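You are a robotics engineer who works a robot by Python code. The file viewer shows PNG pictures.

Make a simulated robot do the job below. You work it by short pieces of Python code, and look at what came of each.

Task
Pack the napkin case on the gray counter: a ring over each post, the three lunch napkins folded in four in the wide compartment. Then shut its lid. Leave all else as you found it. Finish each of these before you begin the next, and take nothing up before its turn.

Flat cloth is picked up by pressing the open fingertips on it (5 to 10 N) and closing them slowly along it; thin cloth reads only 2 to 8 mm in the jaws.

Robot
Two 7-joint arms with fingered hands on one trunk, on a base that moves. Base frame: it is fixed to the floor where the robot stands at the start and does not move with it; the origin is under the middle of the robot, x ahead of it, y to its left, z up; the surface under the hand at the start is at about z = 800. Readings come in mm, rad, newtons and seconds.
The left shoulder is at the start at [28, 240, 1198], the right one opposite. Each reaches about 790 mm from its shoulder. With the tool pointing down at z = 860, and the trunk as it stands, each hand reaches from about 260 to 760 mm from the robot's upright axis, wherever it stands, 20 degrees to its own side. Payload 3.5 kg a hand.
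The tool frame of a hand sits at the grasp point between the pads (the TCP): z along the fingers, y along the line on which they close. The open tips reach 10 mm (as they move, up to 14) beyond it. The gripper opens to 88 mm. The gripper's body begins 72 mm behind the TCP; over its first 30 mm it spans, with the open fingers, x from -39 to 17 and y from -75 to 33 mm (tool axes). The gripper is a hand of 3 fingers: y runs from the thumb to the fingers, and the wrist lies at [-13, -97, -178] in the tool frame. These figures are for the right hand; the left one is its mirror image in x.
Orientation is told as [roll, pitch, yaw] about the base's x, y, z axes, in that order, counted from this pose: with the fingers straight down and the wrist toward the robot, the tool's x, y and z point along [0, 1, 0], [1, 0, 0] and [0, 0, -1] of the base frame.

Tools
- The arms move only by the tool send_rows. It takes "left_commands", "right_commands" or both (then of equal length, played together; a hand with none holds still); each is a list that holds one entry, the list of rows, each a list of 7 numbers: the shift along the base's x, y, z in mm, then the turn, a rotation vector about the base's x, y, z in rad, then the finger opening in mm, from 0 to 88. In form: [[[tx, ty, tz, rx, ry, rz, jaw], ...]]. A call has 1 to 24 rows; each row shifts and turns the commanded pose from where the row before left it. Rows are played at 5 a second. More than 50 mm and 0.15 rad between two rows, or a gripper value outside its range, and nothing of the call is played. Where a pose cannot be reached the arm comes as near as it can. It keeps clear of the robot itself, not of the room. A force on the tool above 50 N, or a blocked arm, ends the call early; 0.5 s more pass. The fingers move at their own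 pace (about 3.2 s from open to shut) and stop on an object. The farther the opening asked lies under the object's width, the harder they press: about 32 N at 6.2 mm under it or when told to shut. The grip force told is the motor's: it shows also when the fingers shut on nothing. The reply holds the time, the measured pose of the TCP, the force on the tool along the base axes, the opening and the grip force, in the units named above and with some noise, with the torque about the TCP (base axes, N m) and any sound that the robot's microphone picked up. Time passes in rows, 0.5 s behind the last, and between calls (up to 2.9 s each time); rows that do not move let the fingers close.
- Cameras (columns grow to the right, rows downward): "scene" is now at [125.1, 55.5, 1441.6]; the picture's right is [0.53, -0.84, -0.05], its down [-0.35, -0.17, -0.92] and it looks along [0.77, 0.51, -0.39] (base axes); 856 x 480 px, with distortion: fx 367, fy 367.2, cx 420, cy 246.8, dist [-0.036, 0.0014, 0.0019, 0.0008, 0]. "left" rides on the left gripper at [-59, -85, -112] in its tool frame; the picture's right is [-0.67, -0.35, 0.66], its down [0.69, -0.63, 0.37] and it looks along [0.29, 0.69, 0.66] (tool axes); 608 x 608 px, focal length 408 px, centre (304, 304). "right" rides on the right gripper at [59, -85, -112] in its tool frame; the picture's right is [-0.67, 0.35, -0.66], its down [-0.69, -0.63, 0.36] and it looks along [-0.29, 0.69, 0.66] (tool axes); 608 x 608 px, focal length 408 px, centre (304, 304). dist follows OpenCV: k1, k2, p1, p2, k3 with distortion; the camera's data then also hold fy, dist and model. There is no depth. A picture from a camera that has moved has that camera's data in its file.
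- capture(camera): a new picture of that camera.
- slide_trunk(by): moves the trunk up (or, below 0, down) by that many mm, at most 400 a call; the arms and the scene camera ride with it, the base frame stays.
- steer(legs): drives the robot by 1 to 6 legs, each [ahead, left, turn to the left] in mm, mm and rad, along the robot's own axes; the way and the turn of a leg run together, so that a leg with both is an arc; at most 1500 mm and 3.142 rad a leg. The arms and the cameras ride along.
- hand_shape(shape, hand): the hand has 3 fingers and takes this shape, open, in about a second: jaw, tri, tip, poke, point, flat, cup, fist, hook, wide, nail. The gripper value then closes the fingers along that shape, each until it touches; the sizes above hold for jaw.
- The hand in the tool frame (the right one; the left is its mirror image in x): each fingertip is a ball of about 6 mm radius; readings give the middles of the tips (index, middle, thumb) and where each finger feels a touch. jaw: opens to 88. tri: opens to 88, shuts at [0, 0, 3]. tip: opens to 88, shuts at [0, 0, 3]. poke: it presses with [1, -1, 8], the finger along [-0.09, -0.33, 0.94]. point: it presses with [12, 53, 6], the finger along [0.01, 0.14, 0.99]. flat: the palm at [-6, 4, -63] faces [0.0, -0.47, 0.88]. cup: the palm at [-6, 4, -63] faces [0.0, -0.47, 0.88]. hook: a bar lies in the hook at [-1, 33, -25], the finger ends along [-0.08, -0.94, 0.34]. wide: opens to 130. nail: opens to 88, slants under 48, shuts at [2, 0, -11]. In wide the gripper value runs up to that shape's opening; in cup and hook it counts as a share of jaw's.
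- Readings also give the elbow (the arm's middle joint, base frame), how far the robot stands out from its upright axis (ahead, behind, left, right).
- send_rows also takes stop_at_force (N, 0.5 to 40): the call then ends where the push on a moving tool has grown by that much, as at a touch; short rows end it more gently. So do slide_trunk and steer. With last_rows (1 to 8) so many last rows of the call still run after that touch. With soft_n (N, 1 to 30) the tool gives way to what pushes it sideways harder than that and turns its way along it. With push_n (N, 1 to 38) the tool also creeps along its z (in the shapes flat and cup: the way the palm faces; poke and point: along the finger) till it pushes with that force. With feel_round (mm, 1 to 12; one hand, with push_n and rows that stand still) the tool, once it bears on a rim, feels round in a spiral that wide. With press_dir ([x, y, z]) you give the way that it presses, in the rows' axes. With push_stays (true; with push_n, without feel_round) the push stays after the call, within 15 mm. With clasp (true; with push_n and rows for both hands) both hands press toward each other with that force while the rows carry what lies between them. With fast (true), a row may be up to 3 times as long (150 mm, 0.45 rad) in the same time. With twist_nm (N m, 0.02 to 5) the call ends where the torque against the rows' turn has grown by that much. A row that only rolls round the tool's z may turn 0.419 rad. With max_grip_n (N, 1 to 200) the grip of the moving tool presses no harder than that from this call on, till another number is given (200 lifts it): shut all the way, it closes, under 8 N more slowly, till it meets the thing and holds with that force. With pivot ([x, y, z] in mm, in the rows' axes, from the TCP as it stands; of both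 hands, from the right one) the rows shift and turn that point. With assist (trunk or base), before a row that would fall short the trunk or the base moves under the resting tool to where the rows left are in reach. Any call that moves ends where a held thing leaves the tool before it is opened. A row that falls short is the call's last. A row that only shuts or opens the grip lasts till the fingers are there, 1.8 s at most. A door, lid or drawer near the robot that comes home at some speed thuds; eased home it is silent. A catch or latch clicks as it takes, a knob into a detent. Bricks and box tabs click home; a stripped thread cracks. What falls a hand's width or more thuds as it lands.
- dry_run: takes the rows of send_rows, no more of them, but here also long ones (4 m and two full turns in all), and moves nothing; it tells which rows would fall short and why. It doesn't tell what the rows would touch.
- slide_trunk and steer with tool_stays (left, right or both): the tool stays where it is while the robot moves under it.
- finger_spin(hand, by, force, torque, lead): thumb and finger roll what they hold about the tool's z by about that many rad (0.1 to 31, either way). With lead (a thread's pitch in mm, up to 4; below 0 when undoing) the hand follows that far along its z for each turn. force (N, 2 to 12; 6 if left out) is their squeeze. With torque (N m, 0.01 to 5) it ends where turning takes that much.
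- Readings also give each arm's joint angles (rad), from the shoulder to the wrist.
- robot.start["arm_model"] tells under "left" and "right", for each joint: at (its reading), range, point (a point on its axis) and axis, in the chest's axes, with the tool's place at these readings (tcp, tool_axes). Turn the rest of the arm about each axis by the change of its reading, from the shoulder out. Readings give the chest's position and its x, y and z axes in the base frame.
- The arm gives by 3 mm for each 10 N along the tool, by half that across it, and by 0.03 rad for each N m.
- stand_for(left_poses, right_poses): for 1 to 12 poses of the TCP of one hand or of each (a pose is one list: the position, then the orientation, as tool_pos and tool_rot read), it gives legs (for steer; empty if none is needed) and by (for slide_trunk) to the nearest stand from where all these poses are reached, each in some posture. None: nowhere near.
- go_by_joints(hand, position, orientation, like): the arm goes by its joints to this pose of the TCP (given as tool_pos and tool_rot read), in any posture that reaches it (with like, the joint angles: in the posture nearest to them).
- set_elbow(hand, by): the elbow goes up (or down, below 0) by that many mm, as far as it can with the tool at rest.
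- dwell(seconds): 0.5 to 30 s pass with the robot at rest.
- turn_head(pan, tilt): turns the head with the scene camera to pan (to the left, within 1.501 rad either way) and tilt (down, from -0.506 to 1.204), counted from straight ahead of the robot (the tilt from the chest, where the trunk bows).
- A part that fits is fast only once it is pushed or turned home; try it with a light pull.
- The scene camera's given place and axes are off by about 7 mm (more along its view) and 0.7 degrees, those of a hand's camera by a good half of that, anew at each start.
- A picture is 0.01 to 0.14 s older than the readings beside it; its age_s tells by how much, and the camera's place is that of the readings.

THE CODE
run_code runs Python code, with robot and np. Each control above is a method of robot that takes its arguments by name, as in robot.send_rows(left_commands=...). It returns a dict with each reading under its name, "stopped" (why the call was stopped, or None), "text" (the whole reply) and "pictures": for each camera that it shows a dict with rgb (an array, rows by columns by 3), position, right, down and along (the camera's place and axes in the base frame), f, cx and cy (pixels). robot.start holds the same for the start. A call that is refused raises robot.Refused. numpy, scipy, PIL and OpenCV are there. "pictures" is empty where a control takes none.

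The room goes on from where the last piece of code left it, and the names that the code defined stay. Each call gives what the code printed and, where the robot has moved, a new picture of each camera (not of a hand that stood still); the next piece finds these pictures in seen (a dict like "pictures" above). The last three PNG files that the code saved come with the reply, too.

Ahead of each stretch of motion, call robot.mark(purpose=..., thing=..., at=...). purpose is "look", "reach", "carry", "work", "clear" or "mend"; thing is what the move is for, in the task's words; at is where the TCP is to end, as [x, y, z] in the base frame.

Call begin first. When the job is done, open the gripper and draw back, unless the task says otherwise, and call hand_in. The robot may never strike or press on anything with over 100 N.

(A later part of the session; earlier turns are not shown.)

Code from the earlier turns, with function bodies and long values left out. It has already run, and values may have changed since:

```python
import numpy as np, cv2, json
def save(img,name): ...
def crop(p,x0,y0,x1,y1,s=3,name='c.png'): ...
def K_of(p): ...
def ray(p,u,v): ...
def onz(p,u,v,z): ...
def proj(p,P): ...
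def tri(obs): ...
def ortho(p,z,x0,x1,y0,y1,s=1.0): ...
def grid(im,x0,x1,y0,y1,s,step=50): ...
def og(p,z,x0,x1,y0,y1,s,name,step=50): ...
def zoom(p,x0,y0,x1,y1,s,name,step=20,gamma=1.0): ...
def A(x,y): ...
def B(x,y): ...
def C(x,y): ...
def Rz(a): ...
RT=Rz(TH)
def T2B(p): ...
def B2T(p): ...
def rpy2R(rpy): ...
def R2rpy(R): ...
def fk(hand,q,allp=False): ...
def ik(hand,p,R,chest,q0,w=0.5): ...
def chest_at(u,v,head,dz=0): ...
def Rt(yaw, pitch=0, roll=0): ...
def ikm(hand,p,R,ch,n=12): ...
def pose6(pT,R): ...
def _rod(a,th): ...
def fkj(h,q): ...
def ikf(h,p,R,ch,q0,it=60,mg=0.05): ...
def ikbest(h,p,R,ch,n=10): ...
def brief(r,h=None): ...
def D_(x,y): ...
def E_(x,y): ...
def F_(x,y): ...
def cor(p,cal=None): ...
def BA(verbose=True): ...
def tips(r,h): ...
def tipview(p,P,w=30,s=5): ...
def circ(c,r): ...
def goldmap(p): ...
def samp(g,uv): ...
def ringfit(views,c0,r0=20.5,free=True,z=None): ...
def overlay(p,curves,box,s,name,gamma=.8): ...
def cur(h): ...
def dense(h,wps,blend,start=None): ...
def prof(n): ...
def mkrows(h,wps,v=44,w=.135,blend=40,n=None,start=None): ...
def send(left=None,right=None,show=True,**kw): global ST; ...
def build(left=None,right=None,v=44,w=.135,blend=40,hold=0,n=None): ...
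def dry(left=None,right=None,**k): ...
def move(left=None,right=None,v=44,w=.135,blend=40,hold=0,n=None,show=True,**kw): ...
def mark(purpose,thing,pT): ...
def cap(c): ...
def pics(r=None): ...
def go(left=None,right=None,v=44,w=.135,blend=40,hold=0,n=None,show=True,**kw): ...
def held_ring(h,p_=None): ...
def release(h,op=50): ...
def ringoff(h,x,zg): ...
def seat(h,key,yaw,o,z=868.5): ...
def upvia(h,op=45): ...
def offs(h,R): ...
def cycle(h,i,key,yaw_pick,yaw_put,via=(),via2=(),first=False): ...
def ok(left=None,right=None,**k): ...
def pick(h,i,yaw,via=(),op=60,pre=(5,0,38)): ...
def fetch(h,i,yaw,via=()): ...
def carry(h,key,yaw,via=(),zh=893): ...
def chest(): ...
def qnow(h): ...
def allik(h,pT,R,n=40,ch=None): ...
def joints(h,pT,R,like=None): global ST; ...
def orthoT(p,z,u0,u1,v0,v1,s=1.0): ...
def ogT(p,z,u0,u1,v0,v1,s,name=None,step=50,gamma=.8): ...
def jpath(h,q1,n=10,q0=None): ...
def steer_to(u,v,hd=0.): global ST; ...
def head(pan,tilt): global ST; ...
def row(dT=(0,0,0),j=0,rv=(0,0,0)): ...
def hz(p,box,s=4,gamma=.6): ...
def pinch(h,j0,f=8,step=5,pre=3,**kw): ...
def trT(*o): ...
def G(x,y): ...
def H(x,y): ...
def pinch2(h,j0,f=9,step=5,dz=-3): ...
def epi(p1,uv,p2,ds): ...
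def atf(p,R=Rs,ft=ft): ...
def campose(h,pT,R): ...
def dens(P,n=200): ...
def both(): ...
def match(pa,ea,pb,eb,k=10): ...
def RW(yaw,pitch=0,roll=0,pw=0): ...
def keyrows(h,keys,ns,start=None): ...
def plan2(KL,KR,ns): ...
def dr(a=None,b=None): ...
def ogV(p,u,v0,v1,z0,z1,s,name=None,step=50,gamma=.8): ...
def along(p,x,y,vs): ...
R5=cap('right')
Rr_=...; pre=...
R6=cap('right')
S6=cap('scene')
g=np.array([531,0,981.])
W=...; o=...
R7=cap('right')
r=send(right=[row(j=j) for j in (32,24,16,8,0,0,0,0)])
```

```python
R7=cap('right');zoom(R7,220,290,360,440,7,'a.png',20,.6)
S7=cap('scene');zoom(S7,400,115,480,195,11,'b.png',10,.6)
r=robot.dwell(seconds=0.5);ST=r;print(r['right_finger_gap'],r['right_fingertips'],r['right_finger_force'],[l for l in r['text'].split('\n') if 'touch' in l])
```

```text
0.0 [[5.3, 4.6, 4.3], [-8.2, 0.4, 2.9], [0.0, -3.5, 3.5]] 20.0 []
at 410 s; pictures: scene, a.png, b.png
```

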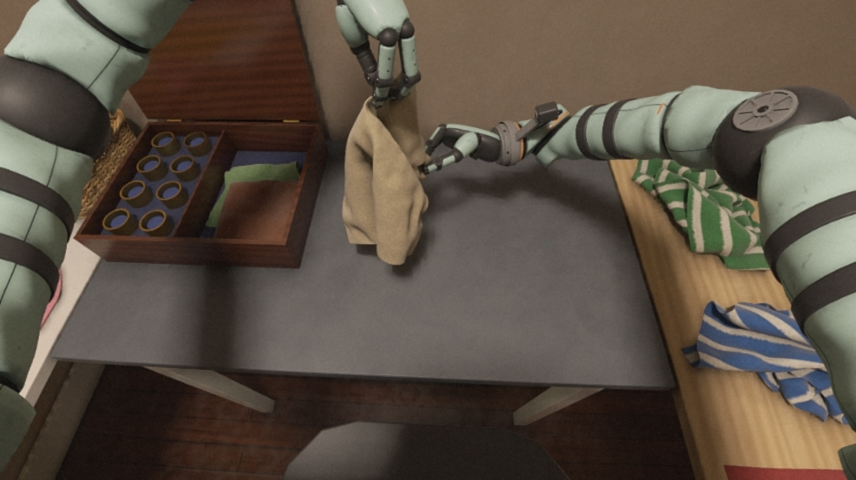

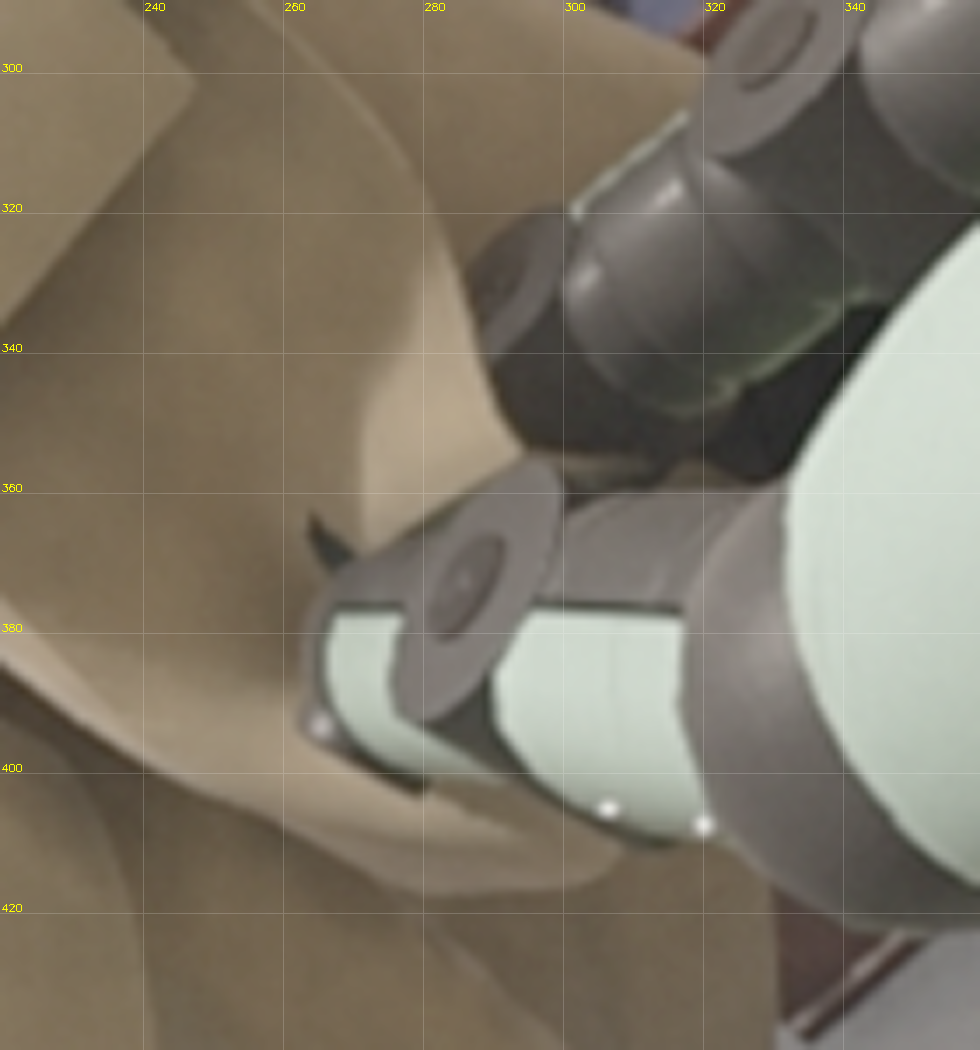

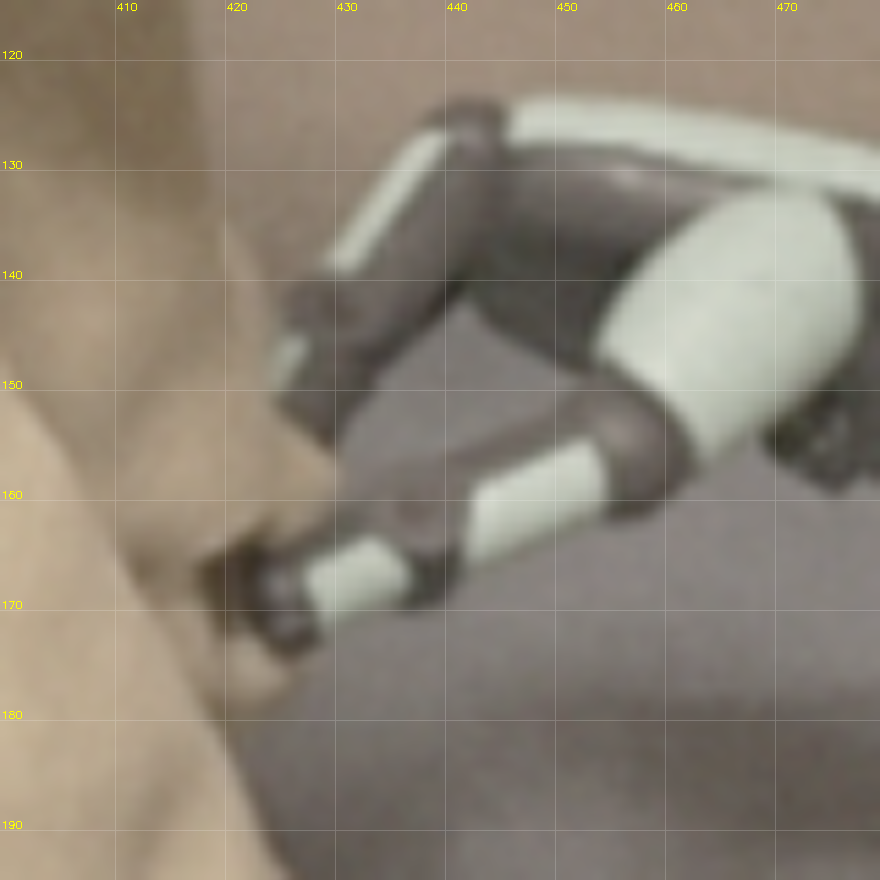

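```python
KL=[((478,78,1065),Rt(-1.5,0,-.15),0)]
KR=[((500,-65,1095),Rt(.45,.05,1.0),0)]
a,b=plan2(KL,KR,[10]);d=dr(a,b);print(d)
mark('mend','beige lunch napkin',(500,-65,1095))
if d=='OK': r=send(a,b);print(r['stopped'],r['right_fingertips'])
```

```text
dist [155. 142. 130. 121. 115. 112. 113. 118. 125. 135. 148.]
max step 13.5 0.076
every row is in reach
left fingertips at the last pose, as now bent (base frame): [[408.0, 239.0, 1065.0], [426.0, 244.0, 1062.0], [417.0, 243.0, 1065.0]]
right fingertips at the last pose, as now bent (base frame): [[488.0, 127.0, 1098.0], [492.0, 119.0, 1086.0], [486.0, 119.0, 1094.0]]
OK
left T [ 477.3   77.5 1065.4] rpyT [-0.154  0.    -1.508] F [-2.7 -3.7  0.7] gap 0.0 grip 19.8 q [1.237, 0.902, -0.634, 1.794, 2.405, -1.778, 0.211]
right T [ 499.8  -65.  1095.3] rpyT [ 1.    -0.051  0.45 ] F [-0.1  2.2 -1.3] gap 0.0 grip 19.6 q [2.213, 1.178, -2.243, 1.986, 0.731, 0.429, 2.002]
left joints allow a turn about the tool's z of: [0.524, -2.793] | right joints allow a turn about the tool's z of: [0.524, -6.283]
None [[5.3, 4.6, 4.3], [-7.1, 0.1, 1.7], [2.2, -3.6, 3.5]]
at 413 s; pictures: scene, right, left
```

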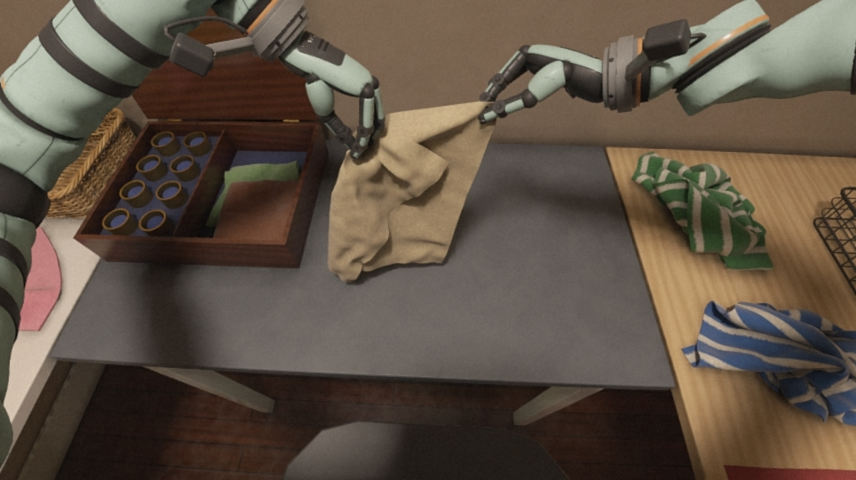

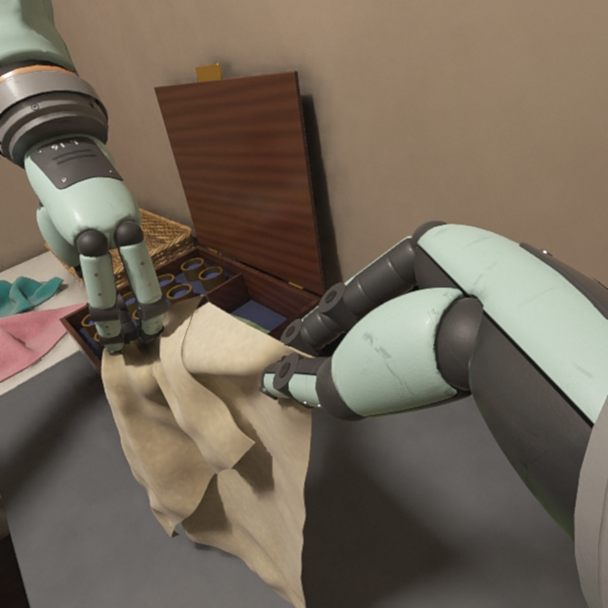

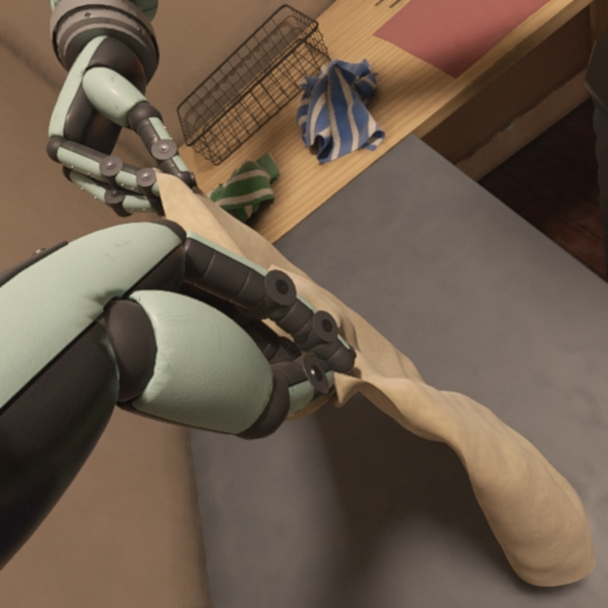

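```python
KL=[((474,80,1055),Rt(-1.45,0,-.15),30),((450,125,1030),Rt(-1.0,0,-.5),36),((410,115,940),Rt(-.4,0,-1.45),36)]
KR=[((498,-66,1115),Rt(.4,.08,.95),0),((485,-76,1165),Rt(.25,.15,.7),0),((475,-85,1200),Rt(.1,.2,.5),0)]
a,b=plan2(KL,KR,[4,6,9]);d=dr(a,b);print(d)
mark('mend','beige lunch napkin',(475,-85,1200))
if d=='OK': r=send(a+[row(j=36)]*5,b+[row(j=0)]*5);print(r['stopped'],r['right_fingertips'])
```

```text
dist [147. 149. 152. 155. 160. 168. 183. 200. 218. 234. 245. 253. 261. 271.
 281. 291. 302. 313. 324. 334.]
max step 14.3 0.123
every row is in reach
left fingertips at the last pose, as now bent (base frame): [[343.0, 253.0, 951.0], [346.0, 254.0, 932.0], [343.0, 256.0, 942.0]]
right fingertips at the last pose, as now bent (base frame): [[474.0, 100.0, 1200.0], [477.0, 88.0, 1195.0], [470.0, 94.0, 1198.0]]
OK
left T [410.  115.3 940.3] rpyT [-1.447 -0.005 -0.407] F [2.  1.6 3.5] gap 35.9 grip 0.0 q [0.164, 0.874, -0.305, 1.958, 2.464, -0.937, 0.337]
right T [ 475.2  -85.1 1200.6] rpyT [ 0.499 -0.197  0.098] F [ 0.8  0.7 -1.1] gap 0.0 grip 20.4 q [2.972, 1.157, -2.477, 2.257, 1.48, -0.372, 1.941]
left joints allow a turn about the tool's z of: [1.047, -2.094] | right joints allow a turn about the tool's z of: [1.571, -6.283]
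None [[5.3, 4.6, 4.3], [-6.6, -1.6, 2.1], [2.2, -3.6, 3.5]]
at 421 s; pictures: scene, right, left
```

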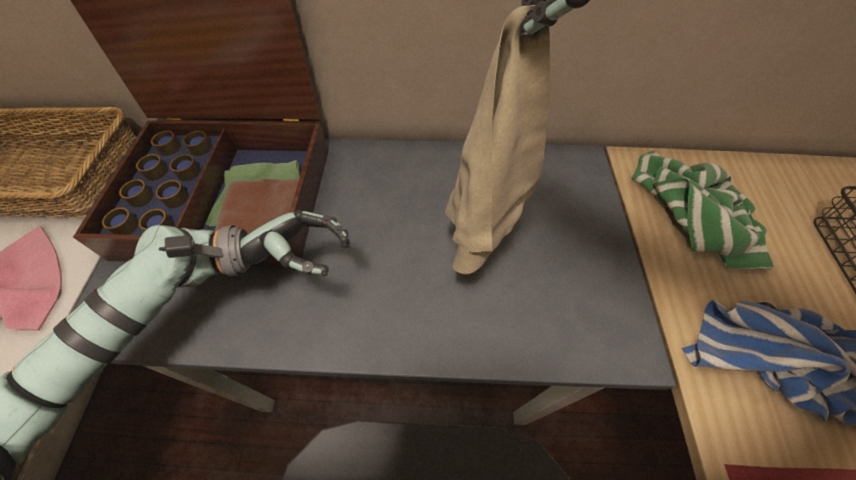

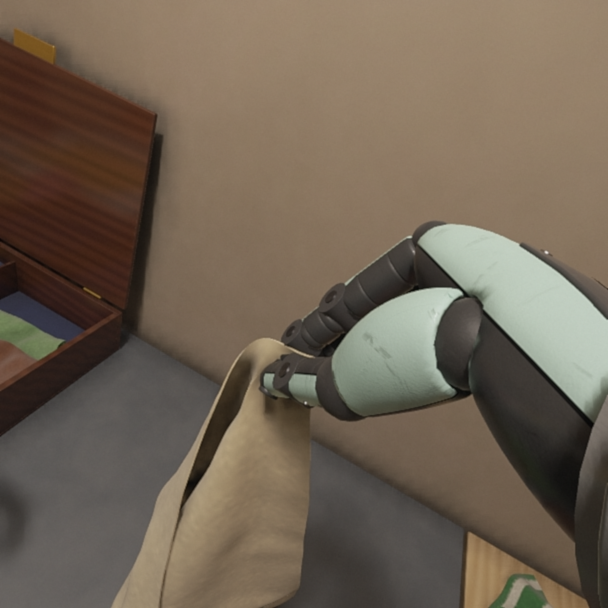

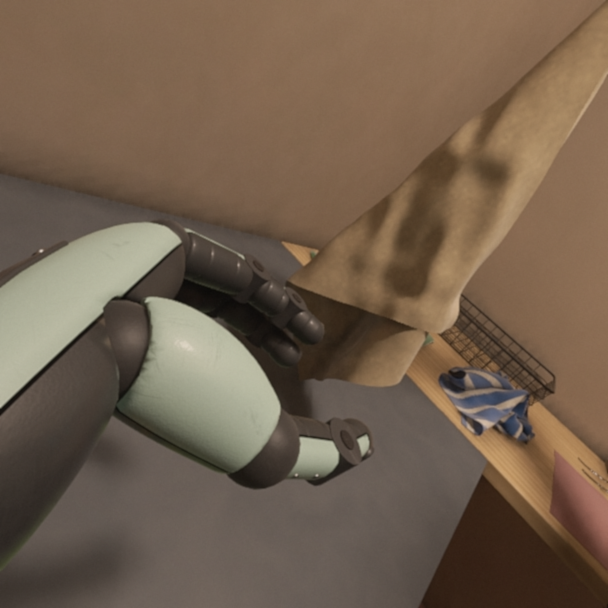

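```python
S8=cap('scene');L8=cap('left');R8=cap('right')
zoom(S8,430,0,570,290,4,'a.png',20,.7);zoom(L8,270,200,500,420,4,'b.png',20,.6)
```

```text
at 423 s; pictures: a.png, b.png
```

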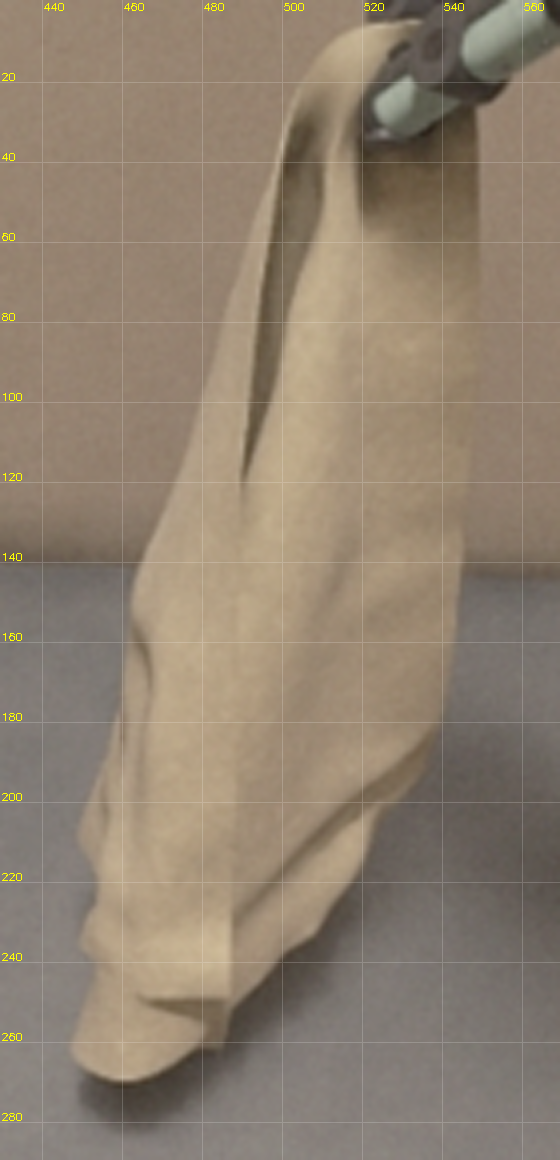

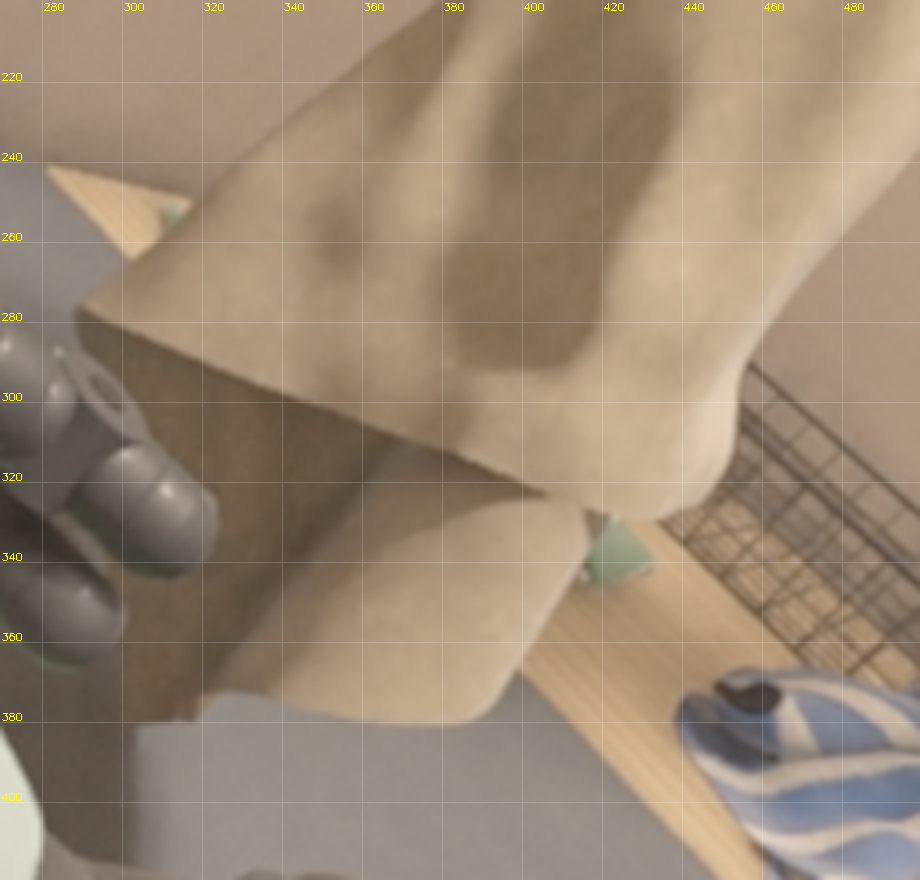

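```python
for ur,yr,rl in [(540,-1.5,.3),(540,-1.35,.3),(520,-1.35,.4),(520,-1.2,.4)]:
    KR=[((ur,-70,1205),RW(yr,.0,rl,pw=.15),0)]
    b,_=keyrows('right',KR,[14]);print(ur,yr,dr(None,b))
for yl in (.5,.7,.9,1.1):
    KL=[((440,70,945),Rt(yl,0,-1.5),36),((535,-15,950),Rt(yl,0,-1.5),36)]
    a,_=keyrows('left',KL,[14,5]);print(yl,dr(a))
```

```text
540 -1.5 OK
540 -1.35 OK
520 -1.35 right hand would fall short: row 11, 12, 13, 14 (row 11: joint 1, 7 at its end (1 is at the shoulder); short by 1.0 mm and 0.052 rad; another posture of the arm reaches the last pose; with a
520 -1.2 right hand would fall short: row 14 (row 14: joint 1, 7 at its end (1 is at the shoulder); short by 2.0 mm and 0.087 rad; another posture of the arm reaches the last pose; with assist the ro
0.5 OK
0.7 OK
0.9 OK
1.1 OK
at 423 s; pictures: scene
```

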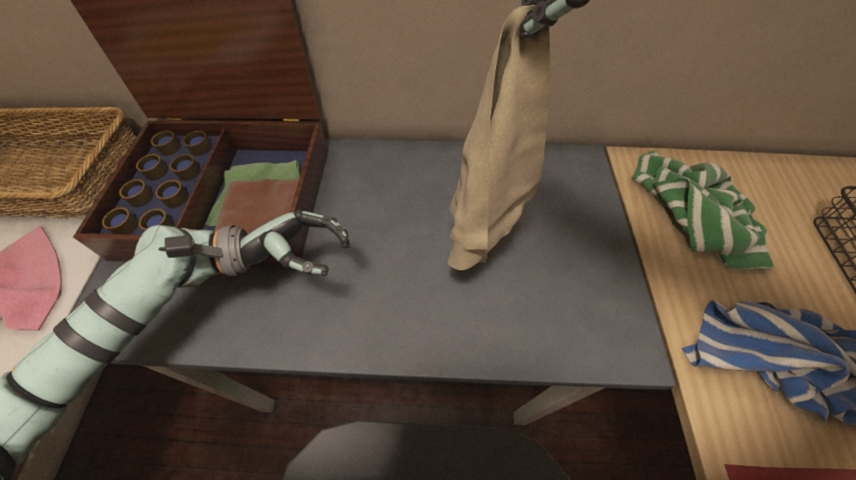

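```python
KR=[((540,-70,1205),RW(-1.5,.0,.3,pw=.15),0)]
KL=[((445,55,948),Rt(.8,0,-1.5),36)]
a,b=plan2(KL,KR,[16])
mark('mend','beige lunch napkin',(445,55,948))
r=send(a+[row(j=36)]*8,b+[row(j=0)]*8);print(r['stopped'],r['right_fingertips'])
```

```text
dist [335. 332. 330. 327. 325. 323. 320. 318. 316. 314. 312. 310. 308. 306.
 304. 303. 301.]
max step 4.4 0.101
every row is in reach
left fingertips at the last pose, as now bent (base frame): [[408.0, 234.0, 953.0], [407.0, 234.0, 939.0], [388.0, 190.0, 948.0]]
right fingertips at the last pose, as now bent (base frame): [[535.0, 128.0, 1204.0], [523.0, 128.0, 1200.0], [530.0, 133.0, 1203.0]]
left T [445.7  55.7 947.8] rpyT [-1.499  0.003  0.799] F [ 1.  -2.9  2.2] gap 35.9 grip 0.0 q [0.257, 0.625, -0.981, 2.339, 1.815, 1.37, -0.744]
right T [ 539.4  -70.2 1204.6] rpyT [ 0.449 -0.014 -1.499] F [-0.7 -0.8 -0.6] gap 0.0 grip 20.3 q [2.906, 0.281, -2.496, 1.494, 2.833, -1.566, 3.016]
left joints allow a turn about the tool's z of: [6.109, -1.745] | right joints allow a turn about the tool's z of: [0.0, -2.269]
None [[5.3, 4.6, 4.3], [-8.9, -3.4, 1.1], [4.1, -2.5, 2.9]]
at 428 s; pictures: scene, right, left
```

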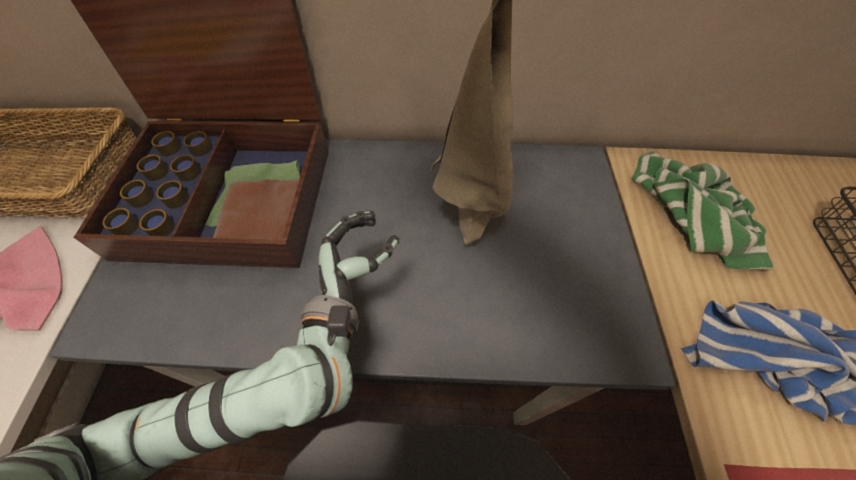

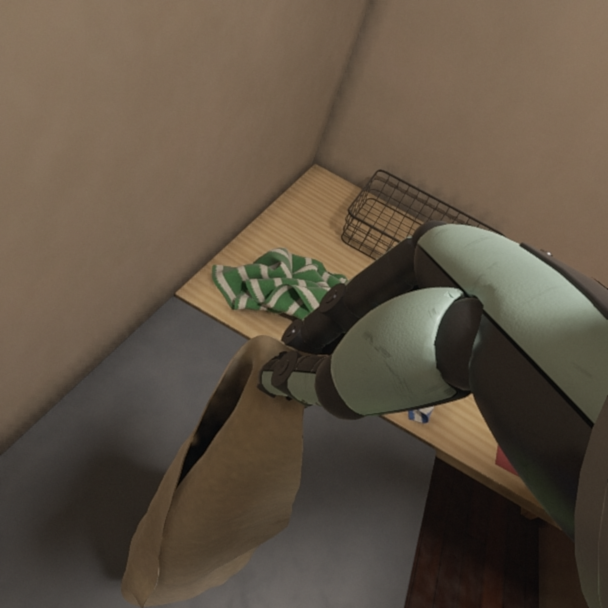

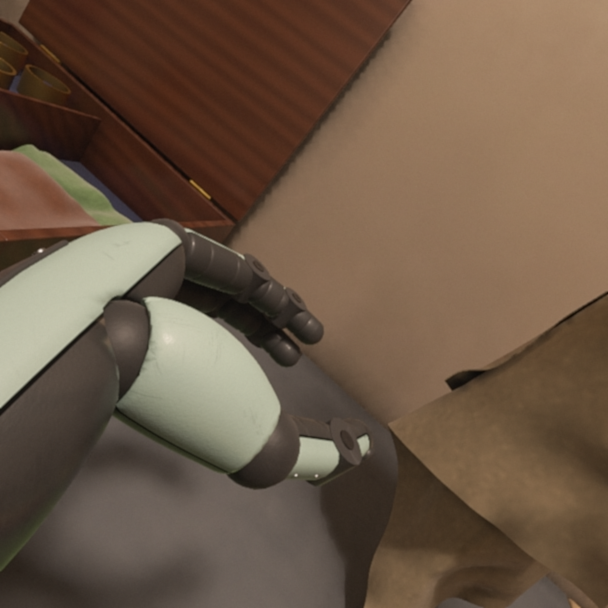

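```python
S8=cap('scene');L8=cap('left');R8=cap('right')
zoom(S8,415,60,535,255,5,'a.png',10,.6);zoom(L8,360,280,608,608,3,'b.png',20,.6);zoom(R8,100,320,340,608,3,'c.png',20,.6)
```

```text
at 430 s; pictures: a.png, b.png, c.png
```

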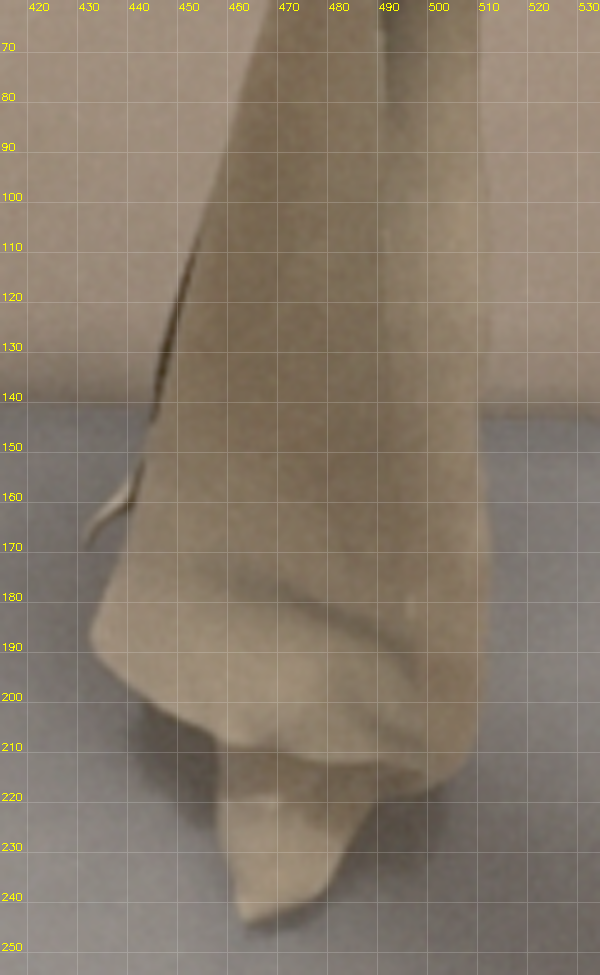

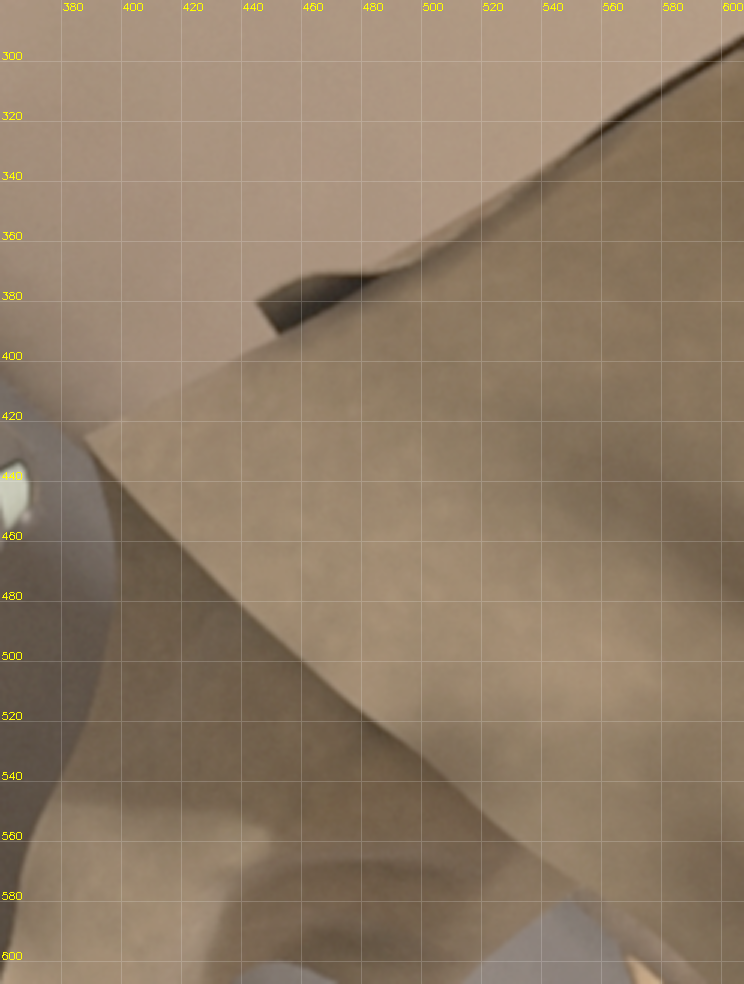

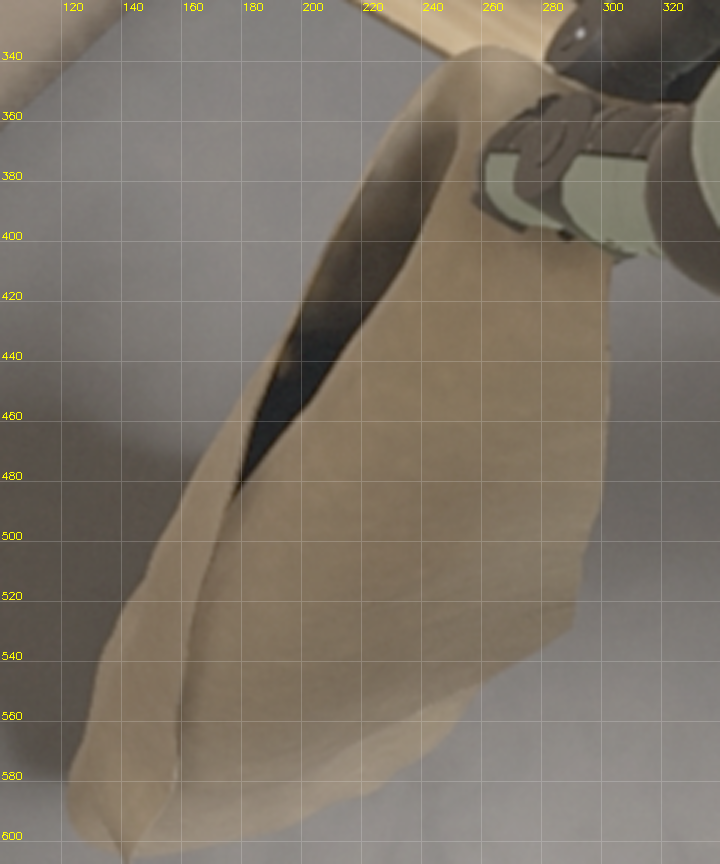

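```python
print('A',trT((S8,431.7,169),(L8,445,380)),trT((S8,431.7,169),(R8,141,605)),trT((L8,445,380),(R8,141,605)))
print('fold',trT((S8,433,187),(L8,387,425)))
print('A edge',trT((S8,440,156),(L8,470,371)),trT((S8,440,156),(L8,490,368)),trT((S8,441,157),(R8,158,580)))
print('C4',trT((S8,463,244),(L8,355,608)))
print([B2T(p['position']).round() for p in (S8,L8,R8)])
for z in (930,950,970,990): print(z,B2T(onz(cor(R8),122,585,z)).round(),B2T(onz(cor(R8),158,575,z)).round(),B2T(onz(cor(R8),141,605,z)).round(),B2T(onz(cor(R8),291,528,z)).round())
```

```text
A (array([549.5,  -8.6, 953.8]), [0.3, 0.8]) (array([551. ,  -8.2, 952.6]), [0.0, 0.1]) (array([550.8,  -8.8, 953.3]), [1.1, 1.0])
fold (array([561.4, -10.5, 901.4]), [0.3, 0.8])
A edge (array([565.5, -19.8, 964.5]), [0.2, 0.5]) (array([552.5, -20.4, 976.5]), [0.9, 2.4]) (array([548.8, -21.5, 979.4]), [0.6, 1.5])
C4 (array([509.3, -64.2, 820.5]), [1.4, 4.8])
[array([ 174.,  -14., 1345.]), array([ 309.,   70., 1015.]), array([ 537.,   17., 1331.])]
930 [572. -14. 930.] [553. -31. 930.] [552. -10. 930.] [ 471. -115.  930.]
950 [571. -12. 950.] [552. -29. 950.] [551.  -8. 950.] [ 474. -108.  950.]
970 [569. -10. 970.] [551. -26. 970.] [550.  -7. 970.] [ 478. -101.  970.]
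990 [567.  -8. 990.] [550. -23. 990.] [549.  -5. 990.] [481. -94. 990.]
at 430 s; pictures: none, as the robot has not moved
```

```python
def Rax(y,z):
    z=np.array(z,float);z/=np.linalg.norm(z);y=np.array(y,float);y-=z*(y@z);y/=np.linalg.norm(y)
    return RT@np.c_[np.cross(y,z),y,z]
print(np.round(RT.T@Rt(.8,0,-1.5),2))
RA=Rax((.36,.88,.28),(.92,-.38,0.0))
W=[((515,0,963),RA,16)]
print(ok(W+[((561,-11,963),RA,16)]))
mark('reach','beige lunch napkin',(561,-11,963))
r=go(W,None,v=22,hold=3)
S9=cap('scene');L9=cap('left');R9=cap('right')
zoom(S9,400,130,470,215,10,'a.png',10,.6);zoom(L9,260,280,460,480,4,'b.png',20,.6)
print([B2T(t).round(1) for t in tips(r,'left')])
```

```text
[[-0.05  0.7   0.72]
 [ 0.05  0.72 -0.69]
 [-1.    0.   -0.07]]
OK
left T [ 5.145e+02 -6.000e-01  9.634e+02] rpyT [-1.576 -0.284  1.18 ] F [ 1.4 -1.5  0.8] gap 16.6 grip 0.1 q [0.374, 0.133, -0.922, 1.854, 1.295, 1.538, -0.944]
left joints allow a turn about the tool's z of: [2.618, -1.571]
[array([522.3,   9. , 972.7]), array([523.8,  12.9, 959.9]), array([510.8, -13.7, 959.4])]
at 432 s; pictures: scene, left, a.png, b.png
```

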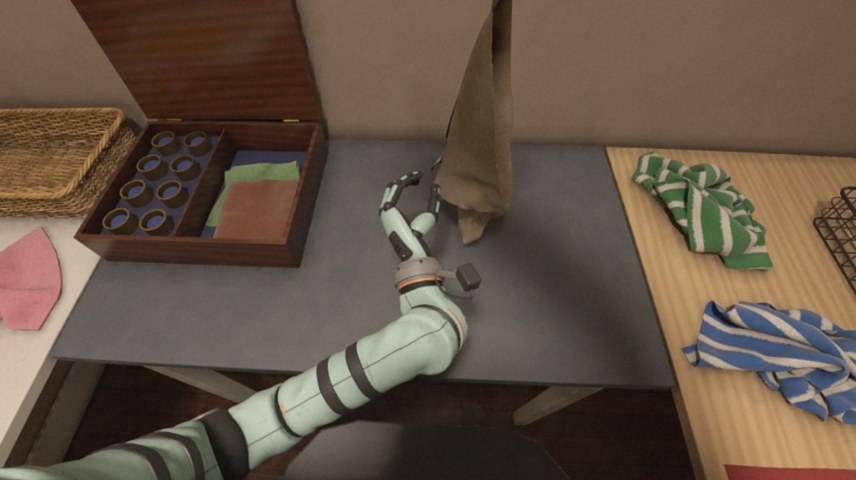

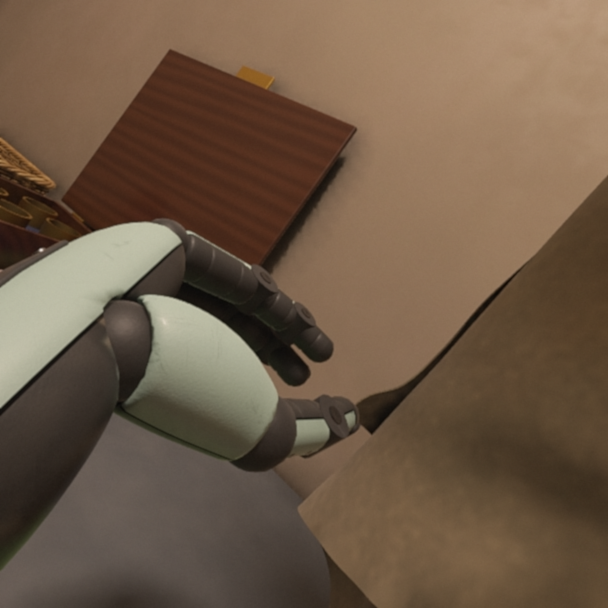

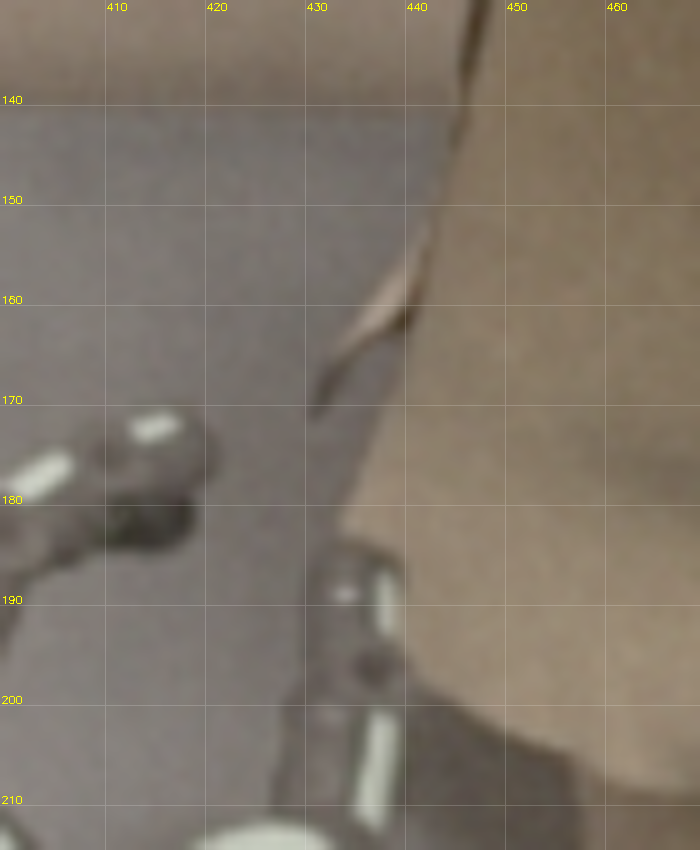

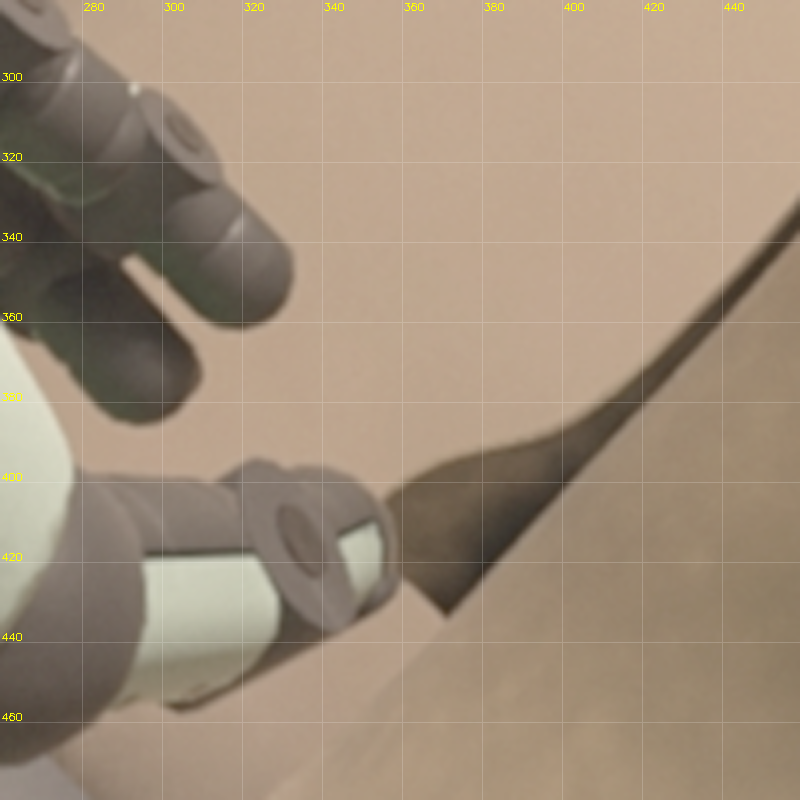

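```python
print('edge');match(L9,[(356,404),(370,395),(390,390),(405,383),(420,371)],L8,[(445,380),(458,372.5),(470,370.5),(485,370),(497,366),(520,352)],6)
print('edge S');match(L9,[(356,404),(370,395),(390,390),(405,383),(420,371)],S9,[(431,171),(433,166.5),(437,163),(441,158),(443,150),(445,141)],6)
print('hem');match(L9,[(359,424),(365,428.5),(371,433.5)],S9,[(431,171),(432,166),(436,162),(440,162)],3)
zoom(R9,105,520,190,608,10,'a.png',10,.6)
```

```text
edge
356 404 -> [451.8 375.1] (array([549.9,  -9.6, 958.4]), [0.2, 0.1])
368 396 -> [462.8 371.3] (array([549.4, -11.9, 964.5]), [0.1, 0.1])
382 392 -> [474.5 370.4] (array([549.4, -15.9, 969.4]), [0.1, 0.1])
396 388 -> [486.1 369.8] (array([548.8, -19.7, 974.4]), [0.1, 0.1])
409 380 -> [497.1 365.9] (array([549.2, -22.2, 980. ]), [0.0, 0.0])
420 371 -> [506.9 360.3] (array([550. , -23.6, 985.8]), [0.1, 0.1])
edge S
356 404 -> [432.4 167.2] (array([549.1,  -9.6, 958.4]), [0.1, 0.0])
368 396 -> [434.4 165.2] (array([546.9, -12.4, 964.9]), [0.1, 0.0])
382 392 -> [437.3 162.8] (array([547. , -16.3, 969.7]), [0.0, 0.0])
396 388 -> [440.  159.7] (array([548.3, -19.8, 974.5]), [0.1, 0.0])
409 380 -> [441.8 156.2] (array([549.8, -22.1, 979.9]), [0.1, 0.0])
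420 371 -> [442.7 152. ] (array([552.1, -23.2, 985.7]), [0.1, 0.0])
hem
359 424 -> [434.4 163. ] (array([567.9, -12.1, 947.9]), [0.0, 0.0])
365 429 -> [436.4 161.9] (array([570.9, -15. , 947.3]), [0.0, 0.0])
371 434 -> [438.6 161.6] (array([571.8, -18.4, 947.1]), [0.1, 0.0])
at 432 s; pictures: a.png
```

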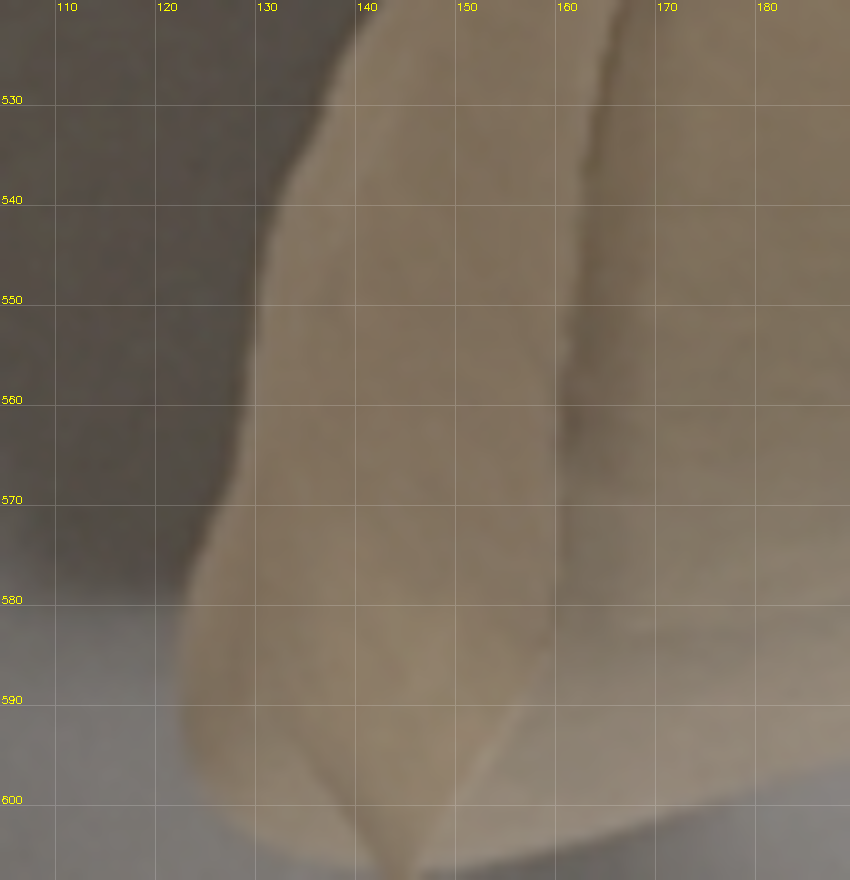

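```python
KL=[((538,-5,961.5),RA,16),((566,-5.5,961.5),RA,16)]
a,_=keyrows('left',KL,[3,7]);print(dr(a))
r=send(a+[row(j=16)]*2)
S9=cap('scene');L9=cap('left');R9=cap('right')
zoom(S9,400,120,470,205,10,'a.png',10,.6);zoom(L9,260,280,460,480,4,'b.png',20,.6);zoom(R9,90,490,210,608,7,'c.png',10,.6)
print([B2T(t).round(1) for t in tips(r,'left')])
```

```text
OK
left T [566.2  -5.9 961.9] rpyT [-1.576 -0.284  1.18 ] F [ 0.2 -3.1  0.8] gap 16.6 grip 0.2 q [0.503, 0.117, -0.86, 1.695, 1.388, 1.496, -0.866]
left joints allow a turn about the tool's z of: [6.283, -1.745]
[array([574. ,   3.7, 971.2]), array([575.5,   7.6, 958.4]), array([562.6, -19. , 957.9])]
at 434 s; pictures: scene, left, a.png, b.png, c.png
```

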